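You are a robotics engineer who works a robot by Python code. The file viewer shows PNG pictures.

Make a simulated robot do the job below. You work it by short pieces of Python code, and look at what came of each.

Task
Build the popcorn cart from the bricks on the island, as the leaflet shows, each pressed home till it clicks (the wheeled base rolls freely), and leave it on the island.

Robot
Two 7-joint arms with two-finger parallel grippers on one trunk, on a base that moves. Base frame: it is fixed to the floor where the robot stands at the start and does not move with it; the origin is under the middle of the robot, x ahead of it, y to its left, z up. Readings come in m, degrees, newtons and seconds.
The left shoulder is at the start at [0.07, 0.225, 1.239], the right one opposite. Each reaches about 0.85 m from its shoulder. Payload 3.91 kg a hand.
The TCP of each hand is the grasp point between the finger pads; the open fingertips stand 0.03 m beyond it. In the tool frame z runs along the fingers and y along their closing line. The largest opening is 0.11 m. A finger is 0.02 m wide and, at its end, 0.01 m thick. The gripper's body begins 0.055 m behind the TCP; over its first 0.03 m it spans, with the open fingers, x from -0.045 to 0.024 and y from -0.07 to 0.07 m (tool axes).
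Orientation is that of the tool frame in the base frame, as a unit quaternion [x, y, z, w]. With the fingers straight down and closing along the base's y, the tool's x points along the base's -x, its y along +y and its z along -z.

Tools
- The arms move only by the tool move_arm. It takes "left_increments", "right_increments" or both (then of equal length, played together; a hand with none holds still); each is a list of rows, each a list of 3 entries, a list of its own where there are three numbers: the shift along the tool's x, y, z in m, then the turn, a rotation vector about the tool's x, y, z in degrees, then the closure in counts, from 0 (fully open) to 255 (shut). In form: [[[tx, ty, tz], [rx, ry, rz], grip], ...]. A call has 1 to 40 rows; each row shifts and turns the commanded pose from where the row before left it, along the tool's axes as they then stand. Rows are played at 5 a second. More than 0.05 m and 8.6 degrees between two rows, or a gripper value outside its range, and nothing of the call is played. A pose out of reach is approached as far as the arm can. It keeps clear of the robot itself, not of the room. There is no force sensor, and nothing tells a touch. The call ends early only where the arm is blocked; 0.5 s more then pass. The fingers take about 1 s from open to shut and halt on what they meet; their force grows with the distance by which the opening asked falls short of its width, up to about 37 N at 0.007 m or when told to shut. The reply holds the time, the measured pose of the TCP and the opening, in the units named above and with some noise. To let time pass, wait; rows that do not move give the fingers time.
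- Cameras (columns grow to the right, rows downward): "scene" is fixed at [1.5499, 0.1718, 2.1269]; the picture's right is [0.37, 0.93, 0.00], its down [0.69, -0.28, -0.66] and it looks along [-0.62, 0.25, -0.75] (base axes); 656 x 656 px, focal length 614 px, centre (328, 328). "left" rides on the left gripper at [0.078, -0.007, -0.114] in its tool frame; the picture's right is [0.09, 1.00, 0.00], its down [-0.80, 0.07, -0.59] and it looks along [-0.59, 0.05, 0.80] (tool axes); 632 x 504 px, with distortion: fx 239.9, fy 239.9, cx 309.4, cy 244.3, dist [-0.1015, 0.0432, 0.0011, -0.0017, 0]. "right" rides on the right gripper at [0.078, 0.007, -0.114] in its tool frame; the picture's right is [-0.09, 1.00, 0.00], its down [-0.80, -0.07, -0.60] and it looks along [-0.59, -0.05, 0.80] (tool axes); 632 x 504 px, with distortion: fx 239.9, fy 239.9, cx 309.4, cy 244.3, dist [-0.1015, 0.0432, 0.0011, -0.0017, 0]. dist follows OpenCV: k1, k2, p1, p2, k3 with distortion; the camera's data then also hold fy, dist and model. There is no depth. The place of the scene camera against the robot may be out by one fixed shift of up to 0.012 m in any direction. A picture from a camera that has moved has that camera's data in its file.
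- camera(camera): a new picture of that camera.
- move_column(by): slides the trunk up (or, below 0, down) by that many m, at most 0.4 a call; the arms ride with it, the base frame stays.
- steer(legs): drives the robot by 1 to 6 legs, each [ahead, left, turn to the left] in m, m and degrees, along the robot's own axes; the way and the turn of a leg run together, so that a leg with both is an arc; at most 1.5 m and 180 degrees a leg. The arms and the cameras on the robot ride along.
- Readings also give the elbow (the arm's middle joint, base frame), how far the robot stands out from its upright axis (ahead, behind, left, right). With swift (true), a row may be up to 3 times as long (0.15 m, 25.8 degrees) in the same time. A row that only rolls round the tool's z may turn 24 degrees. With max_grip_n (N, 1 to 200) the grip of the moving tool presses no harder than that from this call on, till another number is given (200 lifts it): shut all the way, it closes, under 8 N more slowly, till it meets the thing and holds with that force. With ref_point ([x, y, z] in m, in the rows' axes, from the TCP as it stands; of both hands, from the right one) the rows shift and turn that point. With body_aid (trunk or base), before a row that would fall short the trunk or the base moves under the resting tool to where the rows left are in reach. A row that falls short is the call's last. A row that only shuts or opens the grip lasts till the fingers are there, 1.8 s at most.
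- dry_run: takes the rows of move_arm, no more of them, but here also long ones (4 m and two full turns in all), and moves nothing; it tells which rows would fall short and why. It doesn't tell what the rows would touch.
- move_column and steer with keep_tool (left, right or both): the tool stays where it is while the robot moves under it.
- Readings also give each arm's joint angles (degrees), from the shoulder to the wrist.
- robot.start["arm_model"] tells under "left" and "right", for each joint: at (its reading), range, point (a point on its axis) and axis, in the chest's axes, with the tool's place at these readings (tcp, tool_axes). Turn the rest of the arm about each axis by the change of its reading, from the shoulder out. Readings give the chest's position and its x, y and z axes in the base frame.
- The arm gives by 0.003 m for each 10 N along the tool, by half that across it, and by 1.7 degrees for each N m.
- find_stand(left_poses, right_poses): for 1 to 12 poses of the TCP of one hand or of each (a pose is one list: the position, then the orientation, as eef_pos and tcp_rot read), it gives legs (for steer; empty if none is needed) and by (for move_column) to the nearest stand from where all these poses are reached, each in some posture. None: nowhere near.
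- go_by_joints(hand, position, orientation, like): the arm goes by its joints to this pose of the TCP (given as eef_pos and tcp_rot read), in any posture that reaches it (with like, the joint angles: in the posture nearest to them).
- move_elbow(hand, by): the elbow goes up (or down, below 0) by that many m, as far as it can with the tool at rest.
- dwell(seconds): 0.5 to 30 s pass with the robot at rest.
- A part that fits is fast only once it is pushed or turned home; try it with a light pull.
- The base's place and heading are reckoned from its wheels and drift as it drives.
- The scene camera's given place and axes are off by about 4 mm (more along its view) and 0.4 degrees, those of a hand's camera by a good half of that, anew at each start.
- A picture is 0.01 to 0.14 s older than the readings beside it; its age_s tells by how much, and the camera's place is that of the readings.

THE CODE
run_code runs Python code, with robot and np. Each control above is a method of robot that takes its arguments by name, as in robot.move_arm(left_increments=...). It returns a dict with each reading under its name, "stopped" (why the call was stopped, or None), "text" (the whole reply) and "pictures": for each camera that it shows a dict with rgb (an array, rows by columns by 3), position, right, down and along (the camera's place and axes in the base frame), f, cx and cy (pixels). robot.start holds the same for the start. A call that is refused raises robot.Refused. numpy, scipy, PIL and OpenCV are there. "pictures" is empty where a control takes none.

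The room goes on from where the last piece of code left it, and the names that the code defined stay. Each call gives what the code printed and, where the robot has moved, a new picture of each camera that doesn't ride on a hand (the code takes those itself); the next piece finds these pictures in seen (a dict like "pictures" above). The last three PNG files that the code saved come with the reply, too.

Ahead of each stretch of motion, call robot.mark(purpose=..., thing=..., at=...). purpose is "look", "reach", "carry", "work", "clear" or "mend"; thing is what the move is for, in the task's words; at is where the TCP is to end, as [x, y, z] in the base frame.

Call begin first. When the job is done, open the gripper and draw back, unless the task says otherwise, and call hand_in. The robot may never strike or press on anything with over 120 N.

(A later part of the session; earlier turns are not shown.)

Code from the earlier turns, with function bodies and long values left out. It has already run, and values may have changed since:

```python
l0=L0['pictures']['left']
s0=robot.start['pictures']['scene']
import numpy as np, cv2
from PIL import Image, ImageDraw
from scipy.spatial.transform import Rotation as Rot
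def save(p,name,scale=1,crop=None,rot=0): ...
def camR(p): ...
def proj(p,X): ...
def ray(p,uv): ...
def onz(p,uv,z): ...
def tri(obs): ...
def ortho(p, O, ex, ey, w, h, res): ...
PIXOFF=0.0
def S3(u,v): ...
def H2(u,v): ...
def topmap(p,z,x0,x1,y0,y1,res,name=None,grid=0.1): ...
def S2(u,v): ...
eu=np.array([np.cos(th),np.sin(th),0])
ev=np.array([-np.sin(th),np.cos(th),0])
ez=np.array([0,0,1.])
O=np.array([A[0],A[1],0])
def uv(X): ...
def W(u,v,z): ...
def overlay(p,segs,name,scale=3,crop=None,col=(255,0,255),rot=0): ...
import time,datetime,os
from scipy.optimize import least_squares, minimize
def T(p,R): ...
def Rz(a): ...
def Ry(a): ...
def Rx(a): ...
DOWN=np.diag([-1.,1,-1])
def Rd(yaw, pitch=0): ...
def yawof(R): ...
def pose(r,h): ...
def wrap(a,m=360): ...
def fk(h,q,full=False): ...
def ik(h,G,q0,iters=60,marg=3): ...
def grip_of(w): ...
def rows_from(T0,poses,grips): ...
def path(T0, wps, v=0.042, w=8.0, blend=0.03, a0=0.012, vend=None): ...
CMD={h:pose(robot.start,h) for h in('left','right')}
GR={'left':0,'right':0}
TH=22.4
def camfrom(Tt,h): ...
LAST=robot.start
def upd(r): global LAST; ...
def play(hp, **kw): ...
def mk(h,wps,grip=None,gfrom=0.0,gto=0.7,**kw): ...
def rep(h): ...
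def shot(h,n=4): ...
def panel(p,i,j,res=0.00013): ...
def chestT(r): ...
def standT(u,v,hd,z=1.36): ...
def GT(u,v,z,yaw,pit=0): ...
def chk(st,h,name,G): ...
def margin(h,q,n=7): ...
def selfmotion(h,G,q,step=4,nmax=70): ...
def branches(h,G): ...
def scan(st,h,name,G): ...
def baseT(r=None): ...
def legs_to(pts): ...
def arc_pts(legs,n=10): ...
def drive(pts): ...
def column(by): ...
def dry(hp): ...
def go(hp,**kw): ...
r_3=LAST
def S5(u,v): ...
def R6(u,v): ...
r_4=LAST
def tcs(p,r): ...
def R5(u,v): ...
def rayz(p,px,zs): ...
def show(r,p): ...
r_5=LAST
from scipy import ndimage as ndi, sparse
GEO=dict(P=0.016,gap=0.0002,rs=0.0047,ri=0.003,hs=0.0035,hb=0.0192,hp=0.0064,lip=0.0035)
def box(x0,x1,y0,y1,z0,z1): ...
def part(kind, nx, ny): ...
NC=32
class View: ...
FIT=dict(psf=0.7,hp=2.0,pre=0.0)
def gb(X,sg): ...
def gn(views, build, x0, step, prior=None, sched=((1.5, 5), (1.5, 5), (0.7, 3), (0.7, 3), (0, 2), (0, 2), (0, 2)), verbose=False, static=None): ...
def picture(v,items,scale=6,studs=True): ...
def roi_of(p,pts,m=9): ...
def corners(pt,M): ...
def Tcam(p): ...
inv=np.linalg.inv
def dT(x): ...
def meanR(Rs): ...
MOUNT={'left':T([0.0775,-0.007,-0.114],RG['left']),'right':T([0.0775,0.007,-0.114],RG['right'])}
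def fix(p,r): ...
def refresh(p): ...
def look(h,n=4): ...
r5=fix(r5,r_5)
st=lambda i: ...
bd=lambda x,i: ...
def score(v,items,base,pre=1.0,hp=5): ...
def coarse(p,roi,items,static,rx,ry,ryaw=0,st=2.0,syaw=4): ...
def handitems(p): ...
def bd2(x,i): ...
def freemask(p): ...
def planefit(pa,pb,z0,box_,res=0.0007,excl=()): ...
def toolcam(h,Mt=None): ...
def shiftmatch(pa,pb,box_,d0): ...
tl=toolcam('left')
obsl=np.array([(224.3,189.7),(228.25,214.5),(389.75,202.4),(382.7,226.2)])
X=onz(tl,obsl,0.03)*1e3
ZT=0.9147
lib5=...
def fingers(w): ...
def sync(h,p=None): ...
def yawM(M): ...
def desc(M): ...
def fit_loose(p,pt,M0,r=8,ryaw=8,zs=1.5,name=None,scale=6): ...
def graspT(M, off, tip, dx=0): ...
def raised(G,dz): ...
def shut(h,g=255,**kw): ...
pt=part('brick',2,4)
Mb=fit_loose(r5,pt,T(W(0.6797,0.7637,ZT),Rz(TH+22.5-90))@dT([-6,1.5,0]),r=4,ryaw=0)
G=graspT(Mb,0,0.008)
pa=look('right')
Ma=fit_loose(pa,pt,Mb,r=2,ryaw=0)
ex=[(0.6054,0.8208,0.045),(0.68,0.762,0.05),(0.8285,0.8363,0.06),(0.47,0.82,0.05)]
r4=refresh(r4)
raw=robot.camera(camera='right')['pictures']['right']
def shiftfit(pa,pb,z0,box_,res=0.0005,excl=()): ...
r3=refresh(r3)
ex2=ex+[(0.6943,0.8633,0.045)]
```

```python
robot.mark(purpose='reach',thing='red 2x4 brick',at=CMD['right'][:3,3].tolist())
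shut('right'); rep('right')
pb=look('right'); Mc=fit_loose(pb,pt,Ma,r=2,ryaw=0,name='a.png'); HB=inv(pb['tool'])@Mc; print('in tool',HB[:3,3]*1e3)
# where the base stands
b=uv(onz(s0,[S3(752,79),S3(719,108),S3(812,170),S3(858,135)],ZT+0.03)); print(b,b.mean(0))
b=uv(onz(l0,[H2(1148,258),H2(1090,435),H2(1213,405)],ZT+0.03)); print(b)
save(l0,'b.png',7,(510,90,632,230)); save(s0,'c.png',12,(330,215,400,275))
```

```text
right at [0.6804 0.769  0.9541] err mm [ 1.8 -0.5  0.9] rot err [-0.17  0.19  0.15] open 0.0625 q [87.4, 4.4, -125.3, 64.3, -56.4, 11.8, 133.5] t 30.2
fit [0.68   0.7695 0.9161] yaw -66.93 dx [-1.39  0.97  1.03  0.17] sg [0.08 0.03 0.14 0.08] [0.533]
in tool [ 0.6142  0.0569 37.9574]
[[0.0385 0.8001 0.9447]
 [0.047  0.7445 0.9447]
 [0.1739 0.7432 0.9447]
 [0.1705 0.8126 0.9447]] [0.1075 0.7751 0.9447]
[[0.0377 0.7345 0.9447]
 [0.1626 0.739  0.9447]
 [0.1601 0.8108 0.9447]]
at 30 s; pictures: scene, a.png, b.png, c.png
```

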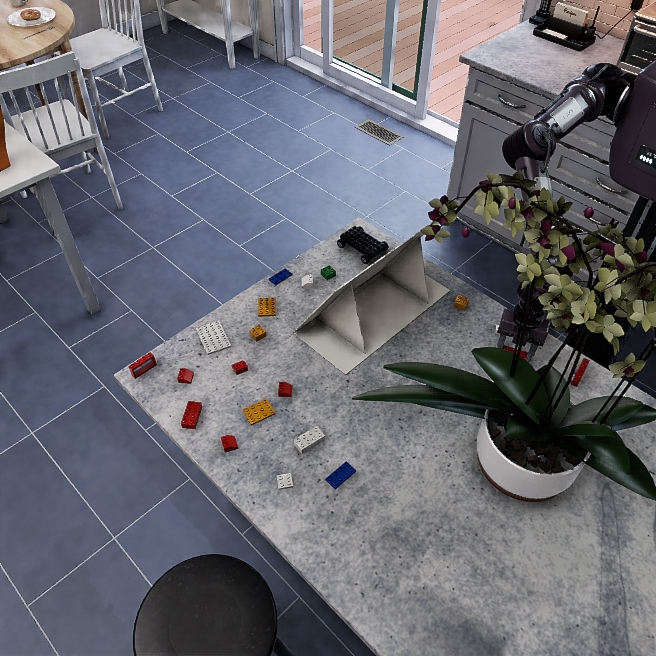

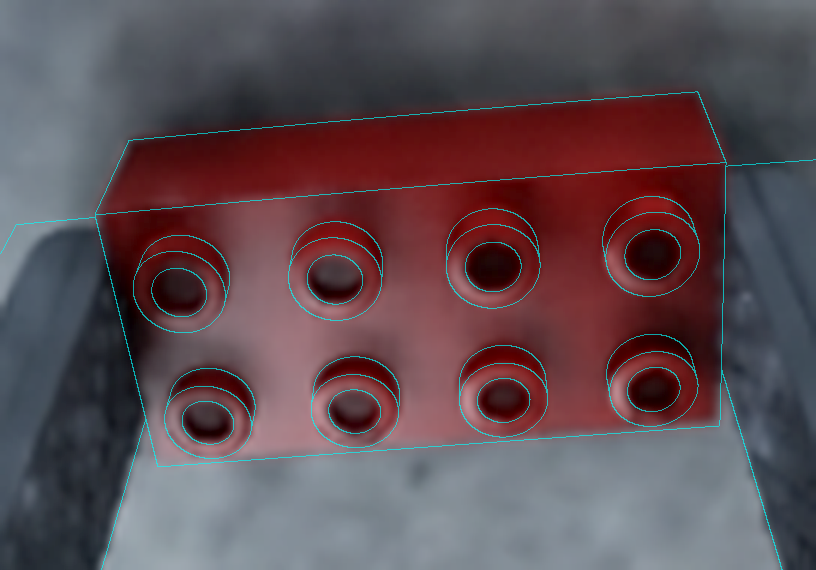

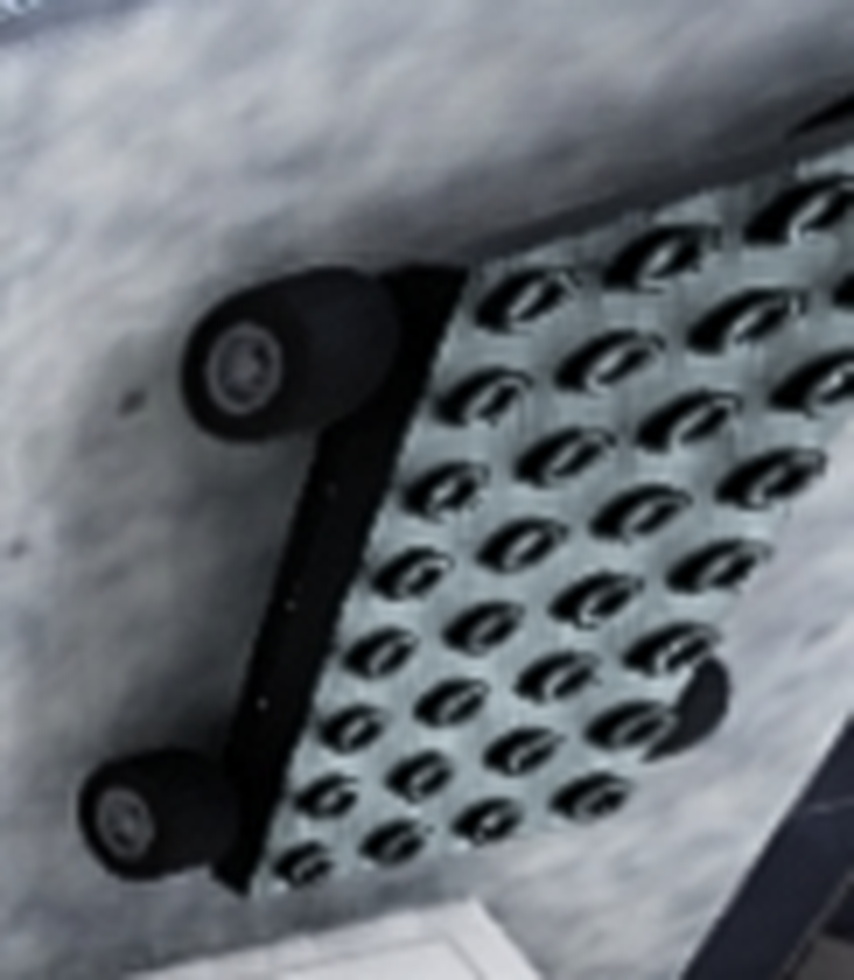

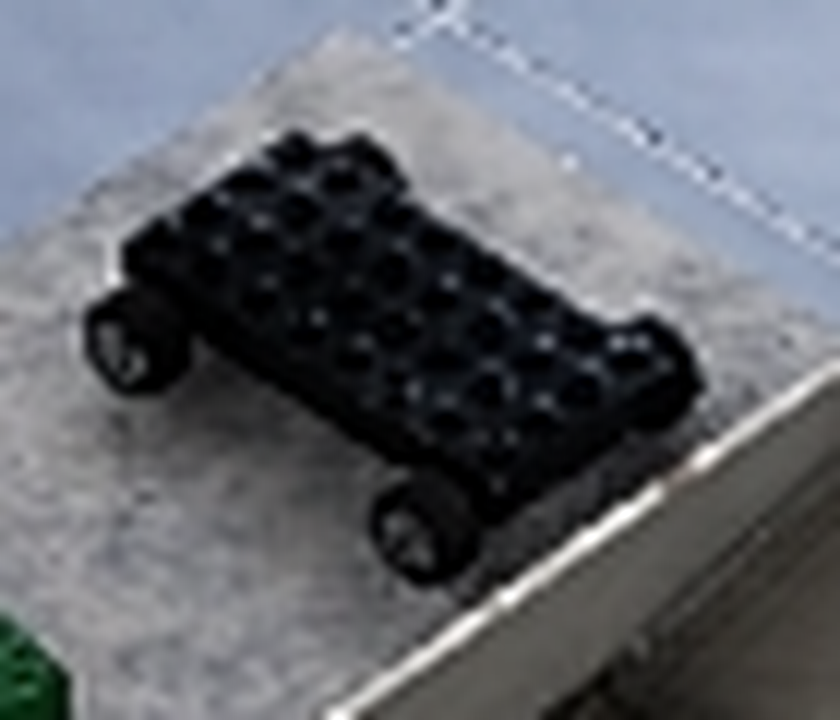

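```python
sync('right',pb)
wps=[raised(CMD['right'],0.05),GT(0.62,0.90,1.015,-50),GT(0.46,0.985,1.015,-22),GT(0.27,0.96,1.02,0),GT(0.168,0.80,1.02,1)]
robot.mark(purpose='carry',thing='red 2x4 brick',at=W(0.168,0.79,0.983).tolist())
go({'right':mk('right',wps,blend=0.04)})
pc=look('right'); save(pc,'a.png',4,(170,40,450,270))
```

```text
right at [0.1667 0.7994 1.0179] err mm [-1.  -1.1 -2.1] rot err [ 0.16 -0.2   0.03] open 0.0625 q [92.3, 61.1, -122.3, 56.8, -64.4, 17.2, 0.2] t 34.9
at 35 s; pictures: scene, a.png
```

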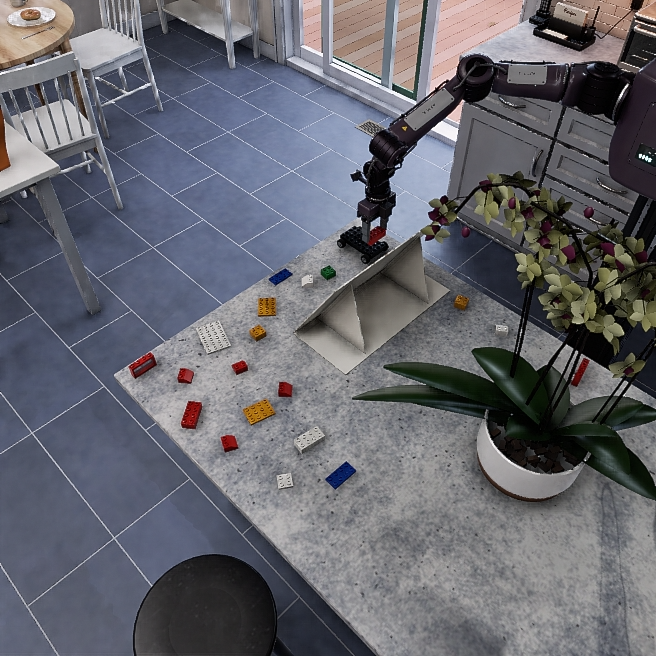

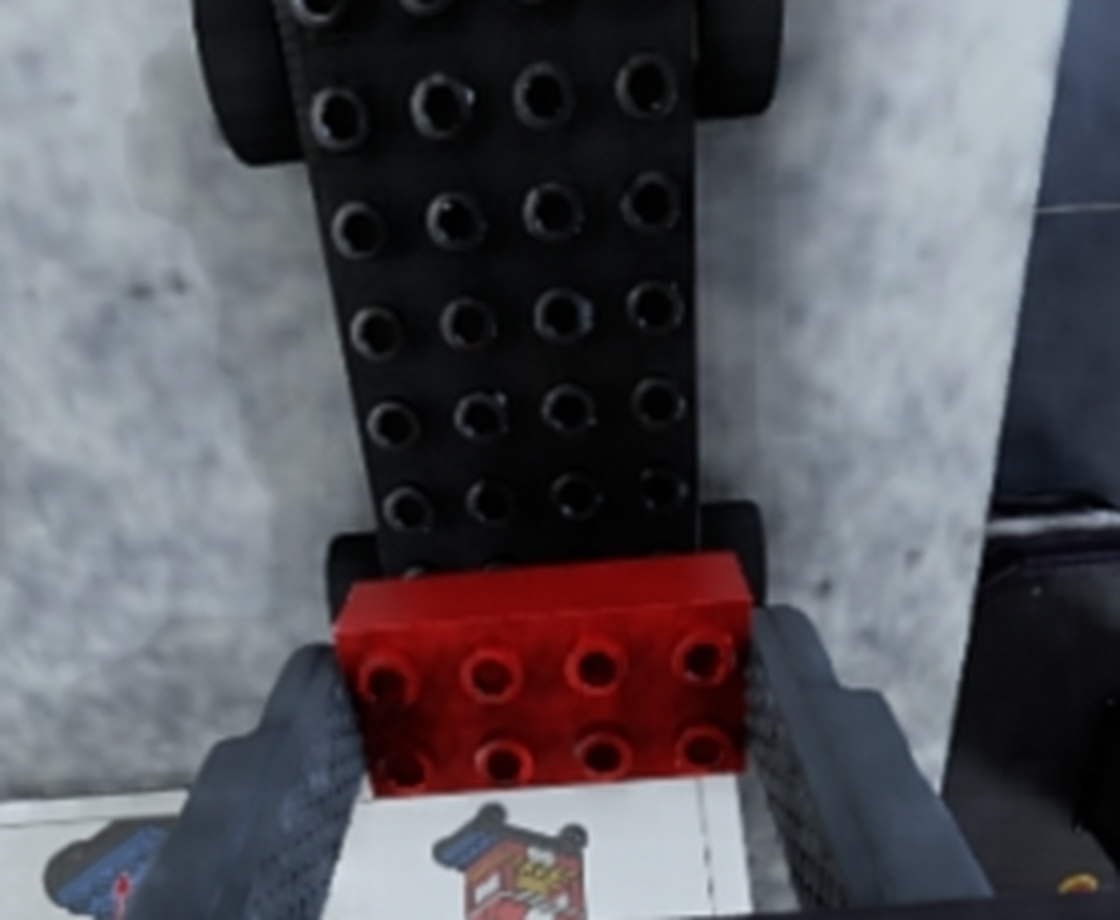

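```python
def R4(u,v): return (170+u/4-.5,40+v/4-.5)
pts=[R4(340,118),R4(647,88),R4(409,510),R4(662,490)]
for z in(0.945,0.95,0.955):
    X=uv(onz(pc,pts,z)); print(z,X[:,:2].round(4).tolist(),np.linalg.norm(X[1]-X[0]),np.linalg.norm(X[2]-X[0]))
X=onz(pc,pts,0.951); c=X.mean(0); ax=(X[2]+X[3]-X[0]-X[1]); ya=np.degrees(np.arctan2(ax[1],ax[0])); print(ya-TH)
MC=T(c+Rz(ya)@np.array([0.008,0,-0.0036]),Rz(ya))
GEO.update(hbase=0.014,wr=0.014,wx=0.048,wz=-0.018,wy0=0.0325,wy1=0.05)
def held_fit(p,pt,H,name=None,sig=(3,3,1.0,3,1.0,2.0)):
    Ci=inv(MOUNT[p['hand']]); bd=lambda x,i=0:[(pt,Ci@H@dT(x),2)]; st=lambda i:handitems(p)
    v=View(p,roi_of(toolcam(p['hand']),corners(pt,H)))
    x,sg,info=gn([v],bd,[0]*6,[.15,.15,.3,.3,.5,.5],prior=([0]*6,sig),static=st,sched=((0.7,3),(0.7,3),(0,2),(0,2),(0,2),(0,2)))
    H2_=H@dT(x); print('held',hdesc(H2_),'dx',np.round(x,2),'sg',np.round(sg,2),info)
    if name: Image.fromarray(picture(v,st(0)+bd(x),6)).save(name)
    return H2_
def hdesc(H):
    R=DOWN@H[:3,:3]; e=Rot.from_matrix(R).as_euler('ZYX',degrees=True); return '%s yaw/pitch/roll %s'%(np.round(H[:3,3]*1e3,2),np.round(e,2))
def masked(pt):
    q=dict(pt); b=box(-pt['a']-.0004,pt['a']+.0004,-pt['b']-.0004,pt['b']+.0004,-0.0004,pt['h']+0.0004); b['mask']=True
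    S=[b]
    for c in pt['studs']:
        s=box(c[0]-.005,c[0]+.005,c[1]-.005,c[1]+.005,c[2],c[2]+.004); s['mask']=True; S.append(s)
    q['solids']=S; q['studs']=np.zeros((0,3)); return q
CART=[(part('base',8,4),np.eye(4),'black')]
def cartitems(Mcam,parts=None):
    return [(pt,Mcam@M,2+NC*k) for k,(pt,M,_) in enumerate(parts or CART)]
def cart_fit(p,M0,held=None,r=0,ryaw=0,sig=(30,30,2,30,0.15,0.15),name=None,scale=4,ss=2,sched=None):
    Ci=inv(Tcam(p)); bd=lambda x,i=0:cartitems(Ci@M0@dT(x))
    S=handitems(p)+([(masked(held[0]),inv(MOUNT[p['hand']])@held[1],0)] if held else []); x0=[0,0,0,0]
    pts=np.concatenate([corners(pt,M0@M) for pt,M,_ in CART]); roi=np.array(roi_of(p,pts,9+1.3*r))
    if 'hand' in p: roi[3]=min(roi[3],275)
    if r>0: s,x0=coarse(p,roi,bd,S,r,r,ryaw,syaw=3)
    v=View(p,roi,ss=ss); kw=dict(sched=sched) if sched else {}
    x,sg,info=gn([v],bd,list(x0)+[0,0],[.2,.2,.4,.2,.4,.3],prior=([0]*6,sig),static=lambda i:S,**kw)
    M=M0@dT(x); print('cart',desc(M),'dx',np.round(x,2),'sg',np.round(sg,2),info)
    if name: Image.fromarray(picture(v,handitems(p)+([(held[0],inv(MOUNT[p['hand']])@held[1],3000-2*NC+2-(3000%NC))] if held else [])+bd(x),scale)).save(name)
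    return M
print(hdesc(HB)); t0=time.time()
HB2=held_fit(pc,pt,HB); print(time.time()-t0)
MC1=cart_fit(pc,MC,(pt,HB2),sig=(30,30,10,30,2,2),name='a.png'); print(time.time()-t0)
```

```text
0.945 [[0.0845, 0.7713], [0.084, 0.821], [0.1503, 0.7724], [0.1499, 0.8223]] 0.04968140267647941 0.06584277705000845
0.95 [[0.0846, 0.7723], [0.0842, 0.8206], [0.1487, 0.7733], [0.1483, 0.8219]] 0.04834991055428208 0.06407815016303081
0.955 [[0.0848, 0.7732], [0.0843, 0.8202], [0.1471, 0.7742], [0.1466, 0.8214]] 0.04701841843208508 0.062313523276053225
1.0423724691176695
[ 0.61  0.06 37.96] yaw/pitch/roll [0.24 0.   0.3 ]
held [ 0.62  0.03 39.02] yaw/pitch/roll [0.16 1.07 0.39] dx [-0.   -0.03 -1.06 -0.09  0.09  1.07] sg [0.13 0.11 0.18 0.17 0.3  0.19] [0.473]
0.6108016967773438
cart [0.1245 0.7971 0.9467] yaw 0.89 dx [ 0.16 -0.1  -0.71 -0.15  0.2  -0.35] sg [0.01 0.01 0.06 0.02 0.08 0.07] [0.637]
4.149109840393066
at 35 s; pictures: a.png
```

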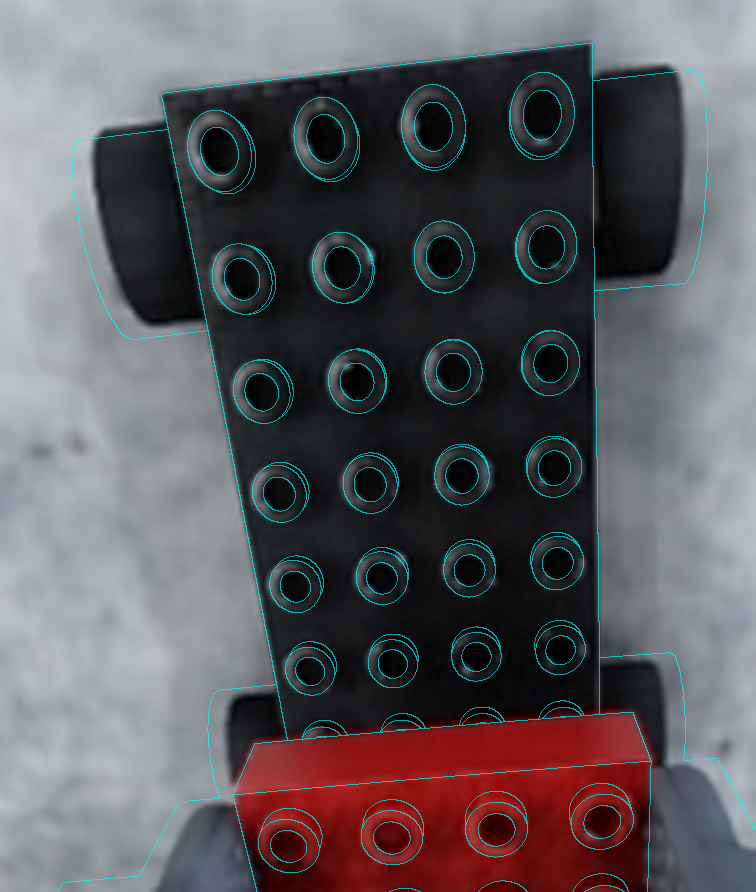

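```python
GEO.update(wr=0.0128,wx=0.0505,wz=-0.0192,wy0=0.0325,wy1=0.0475); CART[0]=(part('base',8,4),np.eye(4),'black')
def gam(p,g):
    q=dict(p); q['rgb']=(255*(p['rgb'].astype(np.float32)/255)**g); return q
SL=T([0.048,0,0],np.eye(3))
for g in(0.6,1.0,1.5,2.0):
  for gap in(0.0002,0.0008):
    GEO['gap']=gap; ptt=part('brick',2,4); CART[0]=(part('base',8,4),np.eye(4),'black'); print('gamma',g,'gap',gap)
    q=gam(pc,g); H=held_fit(q,ptt,HB,sig=(3,3,3,3,.3,.3)); H0=held_fit(gam(pb,g),ptt,HB,sig=(3,3,3,3,.3,.3)); M=cart_fit(q,MC1,(ptt,H),sig=(30,30,10,30,2,2),sched=((0,2),)*3)
GEO['gap']=0.0005; CART[0]=(part('base',8,4),np.eye(4),'black')
```

```text
gamma 0.6 gap 0.0002
held [ 0.58  0.01 39.28] yaw/pitch/roll [0.03 0.9  0.36] dx [ 0.04 -0.05 -1.32 -0.22  0.06  0.9 ] sg [0.14 0.09 0.21 0.15 0.22 0.19] [0.426]
held [ 0.38 -0.03 38.18] yaw/pitch/roll [ 0.12 -0.22 -0.  ] dx [ 0.23 -0.09 -0.22 -0.12 -0.3  -0.22] sg [0.1  0.06 0.14 0.1  0.16 0.17] [0.572]
cart [0.1245 0.7971 0.9463] yaw 0.88 dx [ 0.05 -0.05 -0.36 -0.01  0.04 -0.34] sg [0.01 0.02 0.06 0.02 0.09 0.07] [0.625]
gamma 0.6 gap 0.0008
held [ 0.59 -0.   38.96] yaw/pitch/roll [0.   0.6  0.31] dx [ 0.02 -0.06 -1.01 -0.24  0.01  0.6 ] sg [0.13 0.09 0.19 0.14 0.21 0.18] [0.467]
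held [ 0.6  -0.03 37.99] yaw/pitch/roll [ 0.14 -0.04 -0.03] dx [ 0.02 -0.08 -0.03 -0.1  -0.33 -0.04] sg [0.09 0.06 0.14 0.1  0.16 0.17] [0.581]
cart [0.1244 0.7971 0.947 ] yaw 0.85 dx [-0.02 -0.    0.33 -0.04  0.08 -0.03] sg [0.01 0.01 0.06 0.02 0.08 0.07] [0.653]
gamma 1.0 gap 0.0002
held [-0.02 -0.06 39.98] yaw/pitch/roll [0.05 0.6  0.27] dx [ 0.63 -0.13 -2.03 -0.2  -0.02  0.6 ] sg [0.12 0.09 0.18 0.14 0.21 0.16] [0.458]
held [ 0.43 -0.03 38.2 ] yaw/pitch/roll [ 0.08 -0.07  0.05] dx [ 0.19 -0.09 -0.24 -0.16 -0.24 -0.07] sg [0.09 0.06 0.14 0.1  0.17 0.18] [0.531]
cart [0.1245 0.7971 0.9462] yaw 0.88 dx [ 0.04 -0.04 -0.46 -0.02  0.06 -0.14] sg [0.01 0.01 0.06 0.02 0.08 0.07] [0.616]
gamma 1.0 gap 0.0008
held [ 0.56  0.06 38.73] yaw/pitch/roll [0.18 0.38 0.4 ] dx [ 0.06 -0.   -0.77 -0.06  0.11  0.38] sg [0.12 0.09 0.18 0.13 0.22 0.16] [0.486]
held [ 0.85  0.   37.66] yaw/pitch/roll [0.11 0.16 0.06] dx [-0.23 -0.05  0.3  -0.13 -0.23  0.16] sg [0.09 0.06 0.14 0.1  0.17 0.17] [0.537]
cart [0.1244 0.7971 0.9471] yaw 0.87 dx [-0.05  0.03  0.44 -0.03 -0.01  0.04] sg [0.01 0.01 0.06 0.02 0.09 0.07] [0.624]
gamma 1.5 gap 0.0002
held [ 0.04 -0.05 39.63] yaw/pitch/roll [0.06 0.31 0.24] dx [ 0.58 -0.12 -1.67 -0.18 -0.05  0.31] sg [0.11 0.09 0.17 0.14 0.22 0.16] [0.473]
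held [ 0.5  -0.04 38.09] yaw/pitch/roll [ 0.1  -0.02  0.09] dx [ 0.11 -0.09 -0.14 -0.14 -0.2  -0.02] sg [0.1  0.07 0.16 0.12 0.18 0.19] [0.469]
cart [0.1245 0.7971 0.9464] yaw 0.87 dx [ 0.03 -0.01 -0.26 -0.02  0.02 -0.07] sg [0.01 0.01 0.05 0.02 0.08 0.06] [0.596]
gamma 1.5 gap 0.0008
held [ 0.6   0.1  38.38] yaw/pitch/roll [0.21 0.1  0.42] dx [ 0.01  0.04 -0.42 -0.03  0.12  0.1 ] sg [0.12 0.09 0.19 0.14 0.22 0.16] [0.491]
held [ 0.82  0.01 37.63] yaw/pitch/roll [0.11 0.09 0.13] dx [-0.21 -0.04  0.33 -0.13 -0.17  0.08] sg [0.1  0.07 0.15 0.11 0.18 0.19] [0.473]
cart [0.1244 0.7972 0.9475] yaw 0.87 dx [-0.09  0.08  0.84 -0.02 -0.12 -0.21] sg [0.02 0.02 0.05 0.02 0.09 0.07] [0.589]
gamma 2.0 gap 0.0002
held [ 0.05 -0.04 39.5 ] yaw/pitch/roll [0.08 0.16 0.28] dx [ 0.57 -0.1  -1.54 -0.16 -0.02  0.16] sg [0.11 0.09 0.18 0.15 0.23 0.17] [0.467]
held [ 0.56 -0.05 38.  ] yaw/pitch/roll [0.12 0.02 0.09] dx [ 0.06 -0.11 -0.05 -0.12 -0.21  0.02] sg [0.12 0.07 0.18 0.12 0.19 0.2 ] [0.415]
cart [0.1245 0.7971 0.9468] yaw 0.90 dx [ 0.03  0.03  0.09  0.01 -0.12 -0.24] sg [0.02 0.01 0.05 0.02 0.08 0.06] [0.576]
gamma 2.0 gap 0.0008
held [ 0.57  0.08 38.26] yaw/pitch/roll [ 0.17 -0.05  0.39] dx [ 0.05  0.02 -0.3  -0.07  0.1  -0.05] sg [0.12 0.09 0.19 0.15 0.23 0.16] [0.478]
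held [ 0.78 -0.01 37.65] yaw/pitch/roll [0.14 0.06 0.12] dx [-0.17 -0.06  0.31 -0.1  -0.17  0.06] sg [0.11 0.07 0.16 0.12 0.18 0.19] [0.417]
cart [0.1244 0.7972 0.9477] yaw 0.89 dx [-0.09  0.1   0.98 -0.   -0.16 -0.26] sg [0.02 0.02 0.06 0.02 0.1  0.08] [0.555]
at 35 s; pictures: none, as the robot has not moved
```

```python
GEO['gap']=0.0007; CART[0]=(part('base',8,4),np.eye(4),'black'); pt=part('brick',2,4)
_V0=View.__init__
def _vi(s,p,roi,ss=3):
    _V0(s,p,roi,ss); s.raw=s.I.copy(); s.I=(255*(s.I/255)**1.4).astype(np.float32)
View.__init__=_vi
def offs(p,MCw,SL,H):
    D=inv(MCw@SL)@p['tool']@H; e=Rot.from_matrix(D[:3,:3]).as_euler('ZYX',degrees=True)
    print('part vs seat: mm',np.round(D[:3,3]*1e3,2),'yaw/pitch/roll',np.round(e,2)); return D
def toolfor(MCw,SL,H,dz): return MCw@SL@T([0,0,dz],np.eye(3))@inv(H)
HB=held_fit(pc,pt,HB,sig=(2,2,0.4,2,.3,.3)); MC=cart_fit(pc,MC1,(pt,HB),sig=(30,30,3,30,.2,.2)); offs(pc,MC,SL,HB)
sync('right',pc); G=toolfor(MC,SL,HB,0.008)
go({'right':mk('right',[raised(G,0.01),G],blend=0.006,a0=0.007)})
pd=look('right'); HB=held_fit(pd,pt,HB,sig=(1,1,0.4,1,.3,.3)); MC=cart_fit(pd,MC,(pt,HB),sig=(30,30,3,30,.2,.2),name='a.png'); D=offs(pd,MC,SL,HB)
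```

```text
held [ 0.69  0.08 38.35] yaw/pitch/roll [0.09 0.22 0.36] dx [-0.08  0.03 -0.4  -0.15  0.06  0.22] sg [0.11 0.09 0.16 0.13 0.22 0.16] [0.488]
cart [0.1244 0.7972 0.9476] yaw 0.88 dx [-0.01  0.07  0.88 -0.02 -0.11 -0.12] sg [0.01 0.01 0.05 0.02 0.08 0.06] [0.599]
part vs seat: mm [-6.02  1.7  31.63] yaw/pitch/roll [0.22 0.43 0.3 ]
right at [0.1742 0.7962 0.993 ] err mm [ 2.2 -1.  -1.3] rot err [-0.01  0.03  0.24] open 0.0625 q [88.4, 59.5, -121.4, 55.5, -61.2, 17.7, 1.7] t 36.6
held [ 0.73  0.07 38.15] yaw/pitch/roll [0.06 0.11 0.35] dx [-0.04 -0.01  0.2  -0.03 -0.01 -0.11] sg [0.11 0.09 0.17 0.14 0.21 0.16] [0.483]
cart [0.1247 0.7964 0.9459] yaw 1.02 dx [ 0.2  -0.77 -1.65  0.14  0.2  -0.01] sg [0.02 0.01 0.04 0.02 0.07 0.06] [0.461]
part vs seat: mm [ 1.35 -1.09  8.52] yaw/pitch/roll [ 0.11 -0.1  -0.18]
at 37 s; pictures: scene, a.png
```

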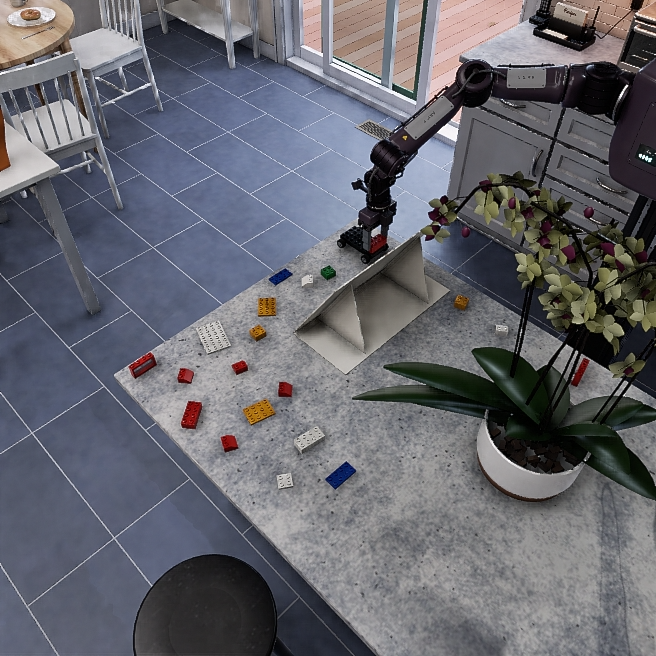

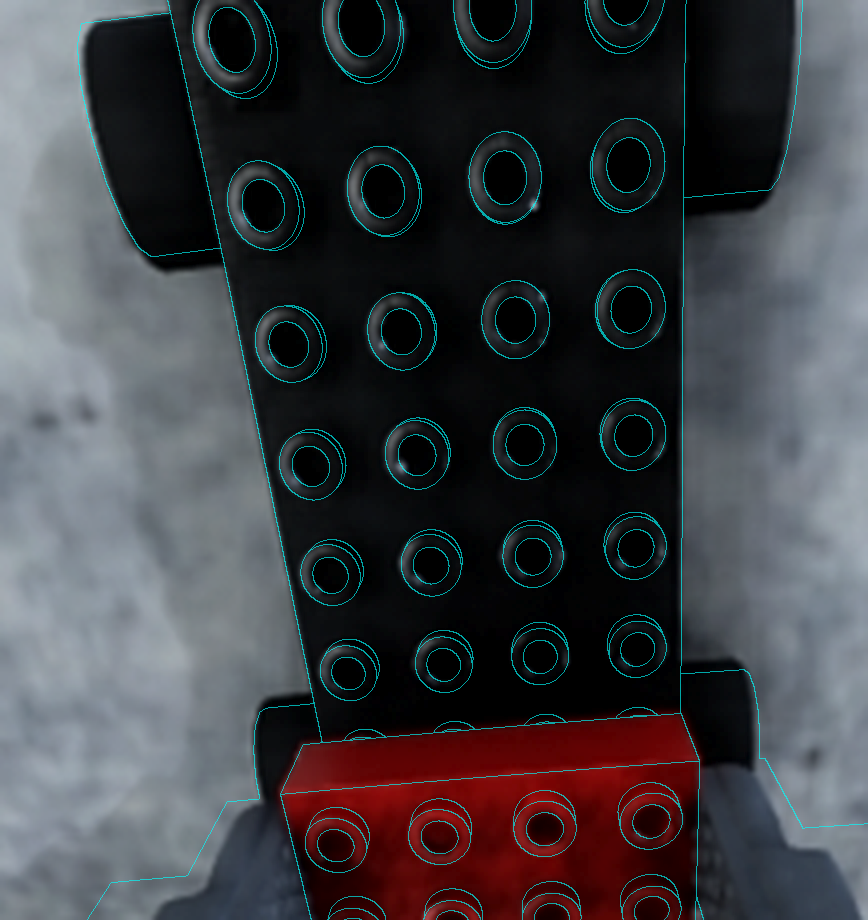

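```python
GEO.update(wr=0.0152,wx=0.049,wz=-0.017,wy0=0.0318,wy1=0.048); CART[0]=(part('base',8,4),np.eye(4),'black')
MC=cart_fit(pd,MC,(pt,HB),sig=(30,30,3,30,.2,.2)); D=offs(pd,MC,SL,HB)
sync('right',pd); G=toolfor(MC,SL,HB,0.0052)
go({'right':mk('right',[G],a0=0.003)})
pe=look('right'); HB=held_fit(pe,pt,HB,sig=(1,1,0.4,1,.3,.3)); MC=cart_fit(pe,MC,(pt,HB),sig=(30,30,3,30,.2,.2)); D=offs(pe,MC,SL,HB)
```

```text
cart [0.1247 0.7964 0.9458] yaw 0.99 dx [ 0.   -0.02 -0.09 -0.03  0.01  0.15] sg [0.02 0.01 0.04 0.02 0.07 0.07] [0.477]
part vs seat: mm [ 1.33 -1.04  8.74] yaw/pitch/roll [ 0.14 -0.26 -0.19]
right at [0.1726 0.7991 0.9912] err mm [-1.2  1.6  1.7] rot err [ 0.14  0.23 -0.37] open 0.0625 q [87.9, 59.3, -121.3, 55.4, -61.1, 17.4, 2.3] t 37.5
held [ 0.83  0.03 37.94] yaw/pitch/roll [ 0.02 -0.3   0.15] dx [-0.1  -0.04  0.21 -0.05 -0.19 -0.42] sg [0.08 0.07 0.14 0.11 0.18 0.15] [0.459]
cart [0.1233 0.7969 0.9479] yaw 0.88 dx [-1.35  0.56  2.06 -0.1   0.13 -0.11] sg [0.02 0.01 0.04 0.02 0.07 0.07] [0.458]
part vs seat: mm [0.68 1.6  4.99] yaw/pitch/roll [-0.38 -0.12 -0.09]
at 37 s; pictures: scene
```

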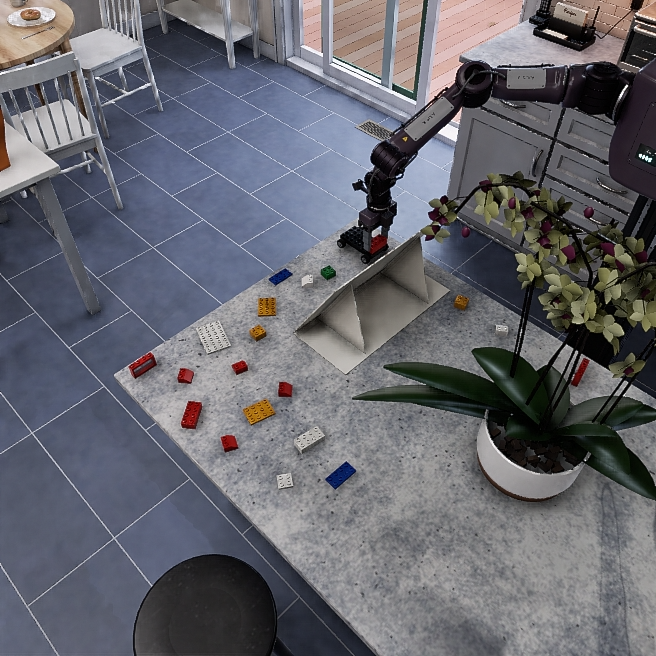

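```python
_shot=shot
def shot(h,n=4):
    p=_shot(h,n); p['rawpos']=np.array(p['position']); return p
LOG=[]
def measure(h,pt,H,SL,name=None,r=0,n=4,sig=(1,1,0.4,1,.3,.3),csig=(30,30,3,30,.2,.2)):
    global MC
    p=look(h,n); p['r']=LAST; H=held_fit(p,pt,H,sig=sig); MC=cart_fit(p,MC,(pt,H),sig=csig,name=name,r=r); D=offs(p,MC,SL,H)
    E=chestT(LAST)@fk(h,LAST[h+'_joint angles']); LOG.append(dict(h=h,p=p,MC=MC.copy(),H=H,D=D,cmd=CMD[h].copy(),fk=E))
    return p,H,D
sync('right',pe); G1=toolfor(MC,SL,HB,0.005); G2=toolfor(MC,SL,HB,0.0)
robot.mark(purpose='work',thing='red 2x4 brick',at=G2[:3,3].tolist())
ps=[G1,G1,toolfor(MC,SL,HB,0.0035),toolfor(MC,SL,HB,0.0018),G2]
go({'right':(ps,[255]*len(ps))})
pf,HB,D=measure('right',pt,HB,SL,name='a.png',sig=(1,1,1,1,1,1),csig=(30,30,3,30,1,1))
```

```text
right at [0.1737 0.7956 0.9896] err mm [ 2.3 -1.1  3.4] rot err [-0.15 -0.2   0.05] open 0.0625 q [87.1, 58.4, -121.4, 53.9, -60.7, 18.2, 1.6] t 38.7
held [ 0.81  0.1  37.43] yaw/pitch/roll [ 0.08 -0.99  0.24] dx [ 0.02  0.08  0.51  0.06  0.09 -0.69] sg [0.09 0.08 0.13 0.13 0.22 0.16] [0.501]
cart [0.1231 0.7951 0.9478] yaw 0.68 dx [-0.2  -1.85 -0.05 -0.2  -2.04  0.32] sg [0.03 0.02 0.05 0.02 0.1  0.08] [0.276]
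part vs seat: mm [ 2.07 -0.09  4.25] yaw/pitch/roll [ 0.38 -1.29  1.86]
at 39 s; pictures: scene, a.png
```

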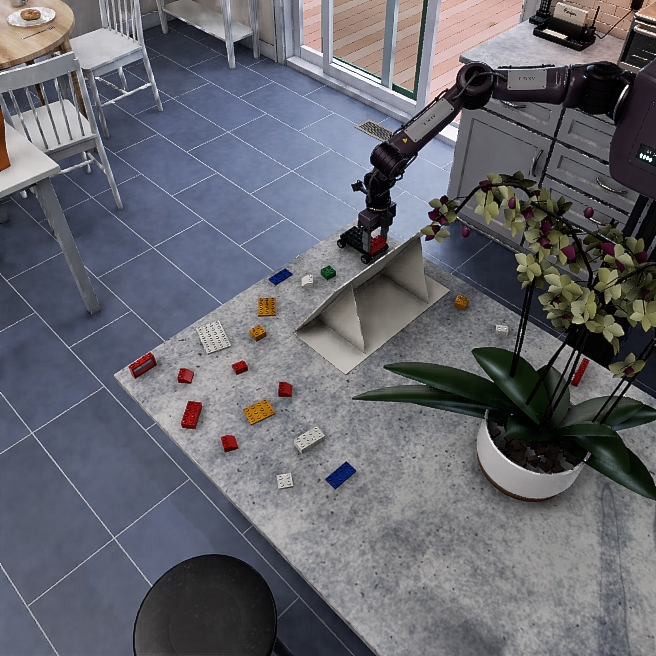

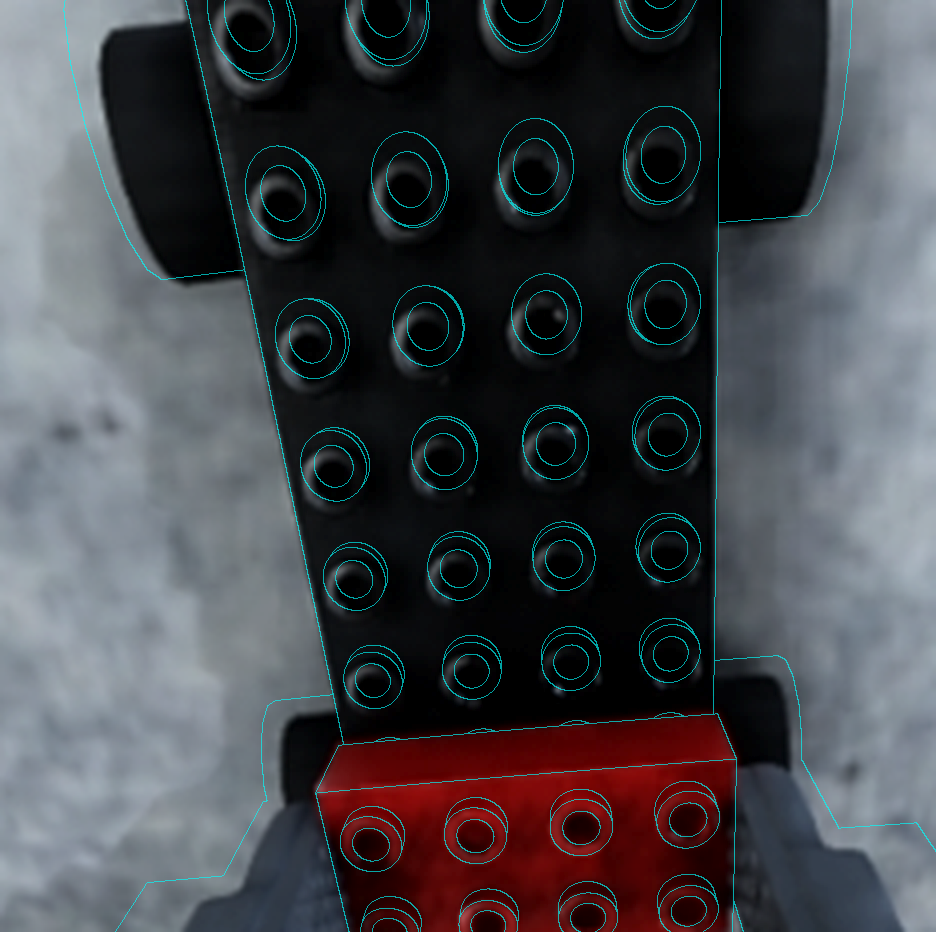

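```python
FIT['gam']=1.4
def _vi(s,p,roi,ss=3):
    _V0(s,p,roi,ss); s.raw=s.I.copy(); s.I=(255*(s.I/255)**FIT['gam']).astype(np.float32)
View.__init__=_vi
_cf=cart_fit
CG=[0.6]
def cart_fit(*a,**k):
    FIT['gam']=CG[0]
    try: return _cf(*a,**k)
    finally: FIT['gam']=1.4
for p,M in((pc,MC1),(pd,MC1),(pe,MC1)):
    offs(p,cart_fit(p,M,(pt,HB),r=2,sig=(30,30,3,30,.2,.2)),SL,HB)
MC=cart_fit(pf,MC1,(pt,HB),r=4,sig=(30,30,3,30,.5,.5),name='a.png'); D=offs(pf,MC,SL,HB)
```

```text
cart [0.1245 0.7971 0.9469] yaw 0.88 dx [-0.01 -0.    0.19 -0.02 -0.02 -0.05] sg [0.01 0.01 0.05 0.02 0.08 0.06] [0.661]
part vs seat: mm [-6.18  1.85 33.29] yaw/pitch/roll [ 0.21 -0.85  0.1 ]
cart [0.1247 0.7963 0.9453] yaw 0.92 dx [ 0.2  -0.78 -1.43  0.03  0.09  0.27] sg [0.01 0.01 0.05 0.02 0.07 0.06] [0.609]
part vs seat: mm [ 1.2  -0.89 10.24] yaw/pitch/roll [ 0.23 -1.6  -0.28]
cart [0.1231 0.7969 0.9472] yaw 0.81 dx [-1.34 -0.24  0.53 -0.09 -0.08  0.29] sg [0.01 0.01 0.05 0.02 0.07 0.06] [0.625]
part vs seat: mm [0.85 1.78 6.5 ] yaw/pitch/roll [-0.24 -1.17  0.31]
cart [0.1253 0.7948 0.9473] yaw 1.00 dx [ 0.82 -2.3   0.58  0.11  0.02  0.19] sg [0.01 0.01 0.04 0.02 0.07 0.07] [0.619]
part vs seat: mm [-0.11  0.04  4.76] yaw/pitch/roll [ 0.1  -1.22  0.04]
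at 39 s; pictures: a.png
```

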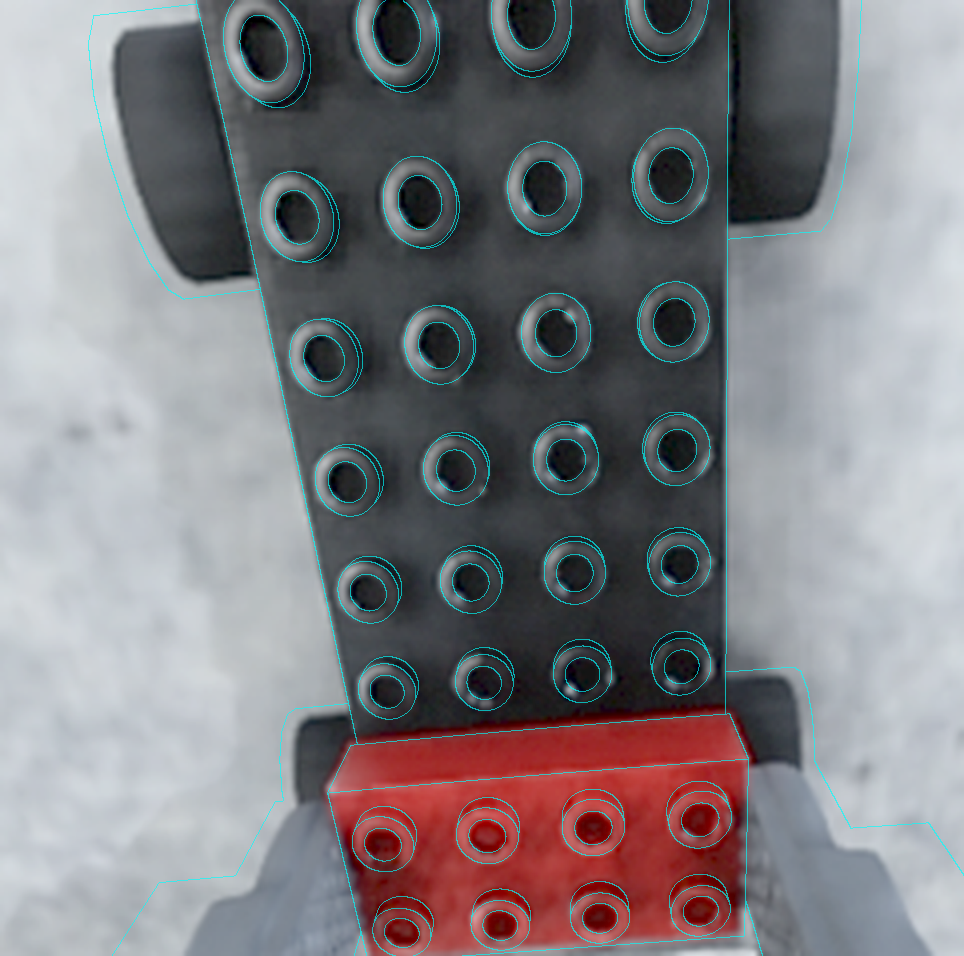

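```python
def press(h,dz,n=2):
    ps=[raised(CMD[h],-dz*(i+1)/n) for i in range(n)]; play({h:(ps,[GR[h]]*n)}); rep(h)
for k in range(3):
    press('right',0.003)
    pf,HB,D=measure('right',pt,HB,SL,r=2,sig=(1,1,2,1,1,1),csig=(30,30,3,30,.5,.5))
    if D[2,3]<0.002: break
save(pf,'a.png',6,(230,130,390,260))
```

```text
right at [0.175  0.7983 0.989 ] err mm [2.4 1.9 5.8] rot err [-0.15 -0.2   0.05] open 0.0625 q [86.9, 58.0, -121.4, 53.5, -60.7, 18.4, 1.6] t 39.3
held [ 0.84  0.21 37.6 ] yaw/pitch/roll [ 0.19 -0.77  0.54] dx [-0.03  0.11 -0.17  0.11  0.3   0.22] sg [0.09 0.08 0.14 0.12 0.22 0.16] [0.51]
cart [0.1265 0.7978 0.9469] yaw 0.78 dx [ 1.22  2.98 -0.39 -0.22  0.15  0.48] sg [0.01 0.01 0.04 0.02 0.07 0.06] [0.616]
part vs seat: mm [-0.16  0.18  4.77] yaw/pitch/roll [ 0.24 -1.4   0.34]
right at [0.1749 0.7984 0.9887] err mm [2.3 1.9 8.5] rot err [-0.15 -0.2  -0.07] open 0.0625 q [86.7, 57.8, -121.3, 53.0, -60.6, 18.6, 1.5] t 40.3
held [ 0.85  0.19 37.49] yaw/pitch/roll [ 0.16 -0.87  0.47] dx [-0.01 -0.02  0.11 -0.03 -0.07 -0.1 ] sg [0.08 0.08 0.13 0.12 0.22 0.16] [0.518]
cart [0.1264 0.7978 0.9467] yaw 0.76 dx [-0.1   0.01 -0.21 -0.02  0.17 -0.04] sg [0.01 0.01 0.04 0.02 0.07 0.06] [0.63]
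part vs seat: mm [-0.16  0.18  4.75] yaw/pitch/roll [ 0.2  -1.44  0.05]
right at [0.1751 0.7984 0.9885] err mm [ 2.5  2.  11.3] rot err [-0.17 -0.09 -0.07] open 0.0625 q [86.4, 57.5, -121.3, 52.5, -60.5, 18.8, 1.5] t 41.1
held [ 0.87  0.24 37.4 ] yaw/pitch/roll [ 0.25 -0.99  0.55] dx [-0.02  0.06  0.09  0.09  0.08 -0.12] sg [0.09 0.08 0.14 0.12 0.22 0.16] [0.52]
cart [0.1267 0.7977 0.9467] yaw 0.85 dx [ 0.3  -0.1  -0.01  0.08 -0.28 -0.15] sg [0.01 0.01 0.04 0.02 0.07 0.06] [0.62]
part vs seat: mm [-0.18  0.2   4.52] yaw/pitch/roll [ 0.27 -1.53  0.32]
at 41 s; pictures: scene, a.png
```

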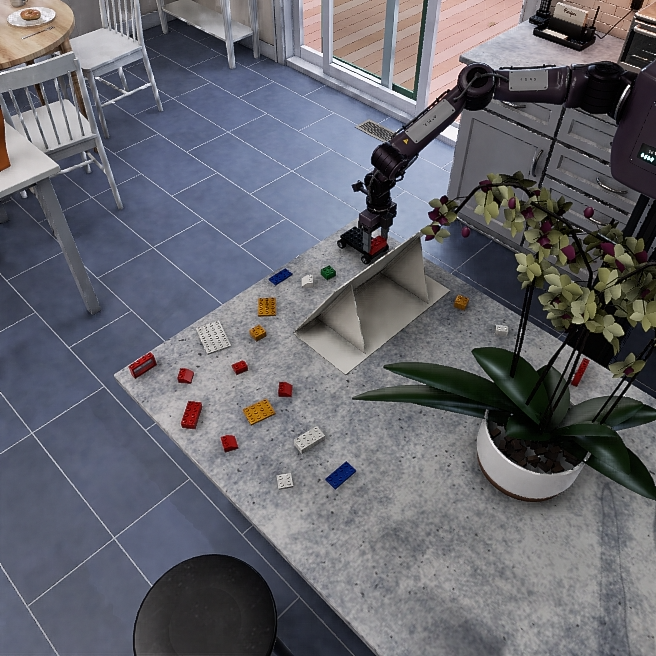

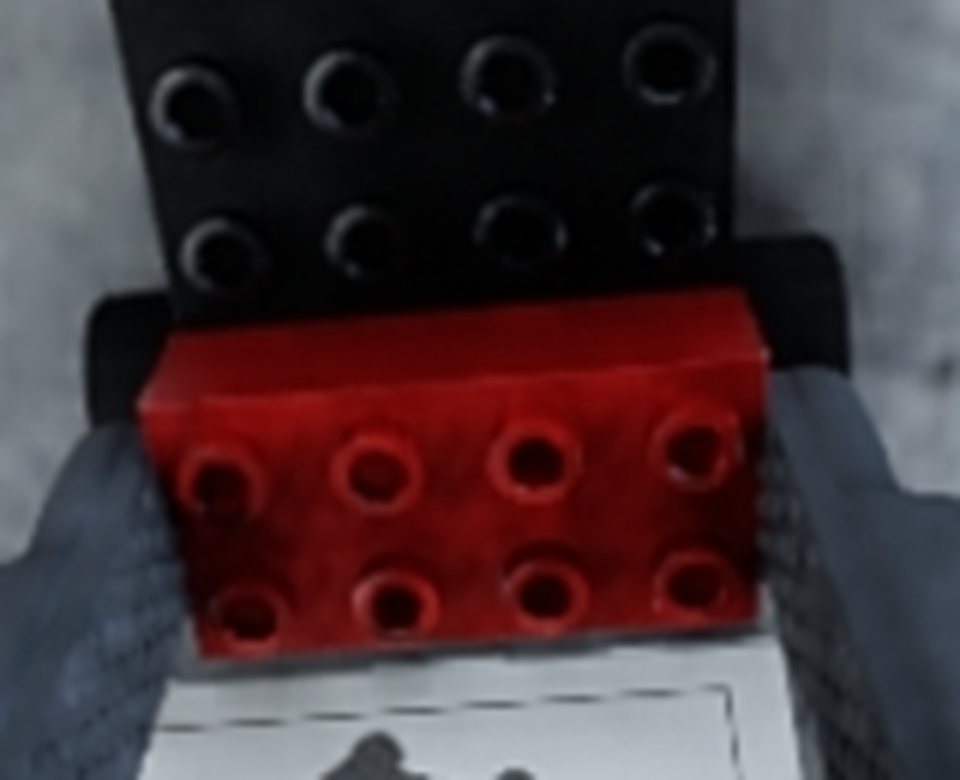

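```python
P4=[l['p'] for l in LOG[-4:]]
exc=[(u,0.797,0.062) for u in np.arange(0.06,0.2,0.01)]
seq=[pc,pd,pe]+P4
for a,b in zip(seq[:-1],seq[1:]):
    print(shiftfit(a,b,ZT,(0.07,0.2,0.66,0.89),res=0.0007,excl=exc), (uv(b['tool'][:3,3])-uv(a['tool'][:3,3]))[0]*1e3)
for l in LOG: print((l['fk'][:3,3]-l['p']['tool'][:3,3])*1e3,(l['p']['rawpos']-l['p']['position'])*1e3,l['p']['r']['chest position'],l['p']['r']['trunk travel left (down, up)'],l['p']['r']['robot x, y, heading'])
sc=shot('scene',6); save(sc,'a.png',12,(330,205,405,275))
```

```text
(array([ 0.04, -0.12]), np.float64(0.96), np.int64(18044)) [  7.5813  -3.1248 -24.9   ]
(array([-1.36, -0.27]), np.float64(0.97), np.int64(17990)) [-1.6417  2.8399 -1.8   ]
(array([ 1.92, -1.68]), np.float64(1.01), np.int64(17946)) [ 1.1519 -3.5033 -1.6   ]
(array([-0.29,  3.27]), np.float64(1.01), np.int64(18008)) [ 1.2357  2.7355 -0.6   ]
(array([0.06, 0.04]), np.float64(1.02), np.int64(18134)) [-0.0925  0.0381 -0.3   ]
(array([ 0.2 , -0.16]), np.float64(1.02), np.int64(18133)) [ 0.223   0.0162 -0.2   ]
[-3.5731  3.4396 -0.7861] [-0.8332  0.2375  0.1165] [0.6478, 1.5044, 1.3965] [-0.889, 0.051] [0.6456, 1.5088, -65.7]
[-1.9014  1.1695 -0.9438] [-0.7179 -2.5838 -0.908 ] [0.6483, 1.5061, 1.3958] [-0.889, 0.051] [0.6456, 1.5089, -65.7]
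[-1.1124 -0.0117  1.2212] [-0.7928 -2.6304 -0.8214] [0.6494, 1.5066, 1.3973] [-0.889, 0.051] [0.6456, 1.5089, -65.7]
[-1.5966  0.4149  0.3515] [ 0.3535 -2.3186  0.0414] [0.6495, 1.508, 1.3969] [-0.889, 0.051] [0.6456, 1.5088, -65.7]
at 41 s; pictures: a.png
```

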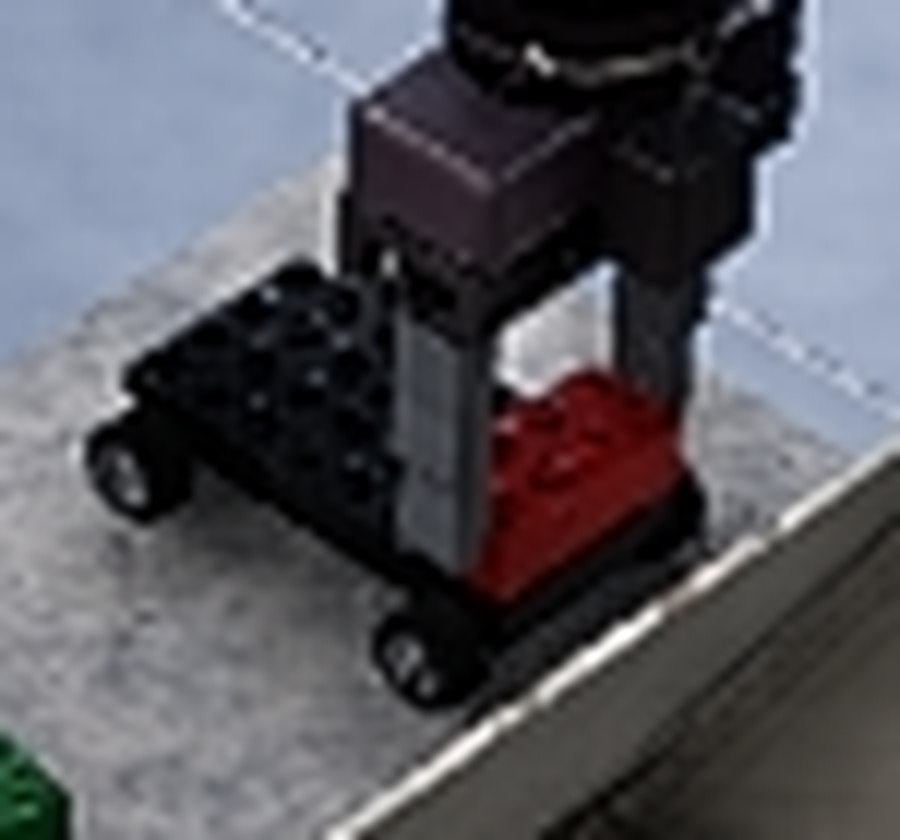

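```python
for k in range(3):
    press('right',0.003)
    pf,HB,D=measure('right',pt,HB,SL,r=2,sig=(1,1,2,1,1,1),csig=(30,30,3,30,.5,.5))
    if D[2,3]<0.0025 or HB[2,3]<0.035: break
save(pf,'a.png',6,(230,130,390,260))
```

```text
right at [0.1753 0.7972 0.9856] err mm [ 3.1  1.  11.4] rot err [-0.26 -0.22 -0.07] open 0.0625 q [86.1, 57.6, -121.2, 52.7, -60.1, 18.6, 1.7] t 41.6
held [ 0.7   0.29 37.24] yaw/pitch/roll [ 0.24 -1.43  0.63] dx [ 0.17  0.05  0.15 -0.    0.08 -0.44] sg [0.1  0.09 0.15 0.13 0.24 0.18] [0.522]
cart [0.1267 0.7965 0.9468] yaw 0.82 dx [-0.   -1.24  0.08 -0.03  0.17  0.27] sg [0.01 0.01 0.04 0.02 0.07 0.06] [0.619]
part vs seat: mm [-0.01  0.28  1.94] yaw/pitch/roll [ 0.27 -1.99  0.13]
at 42 s; pictures: scene, a.png
```

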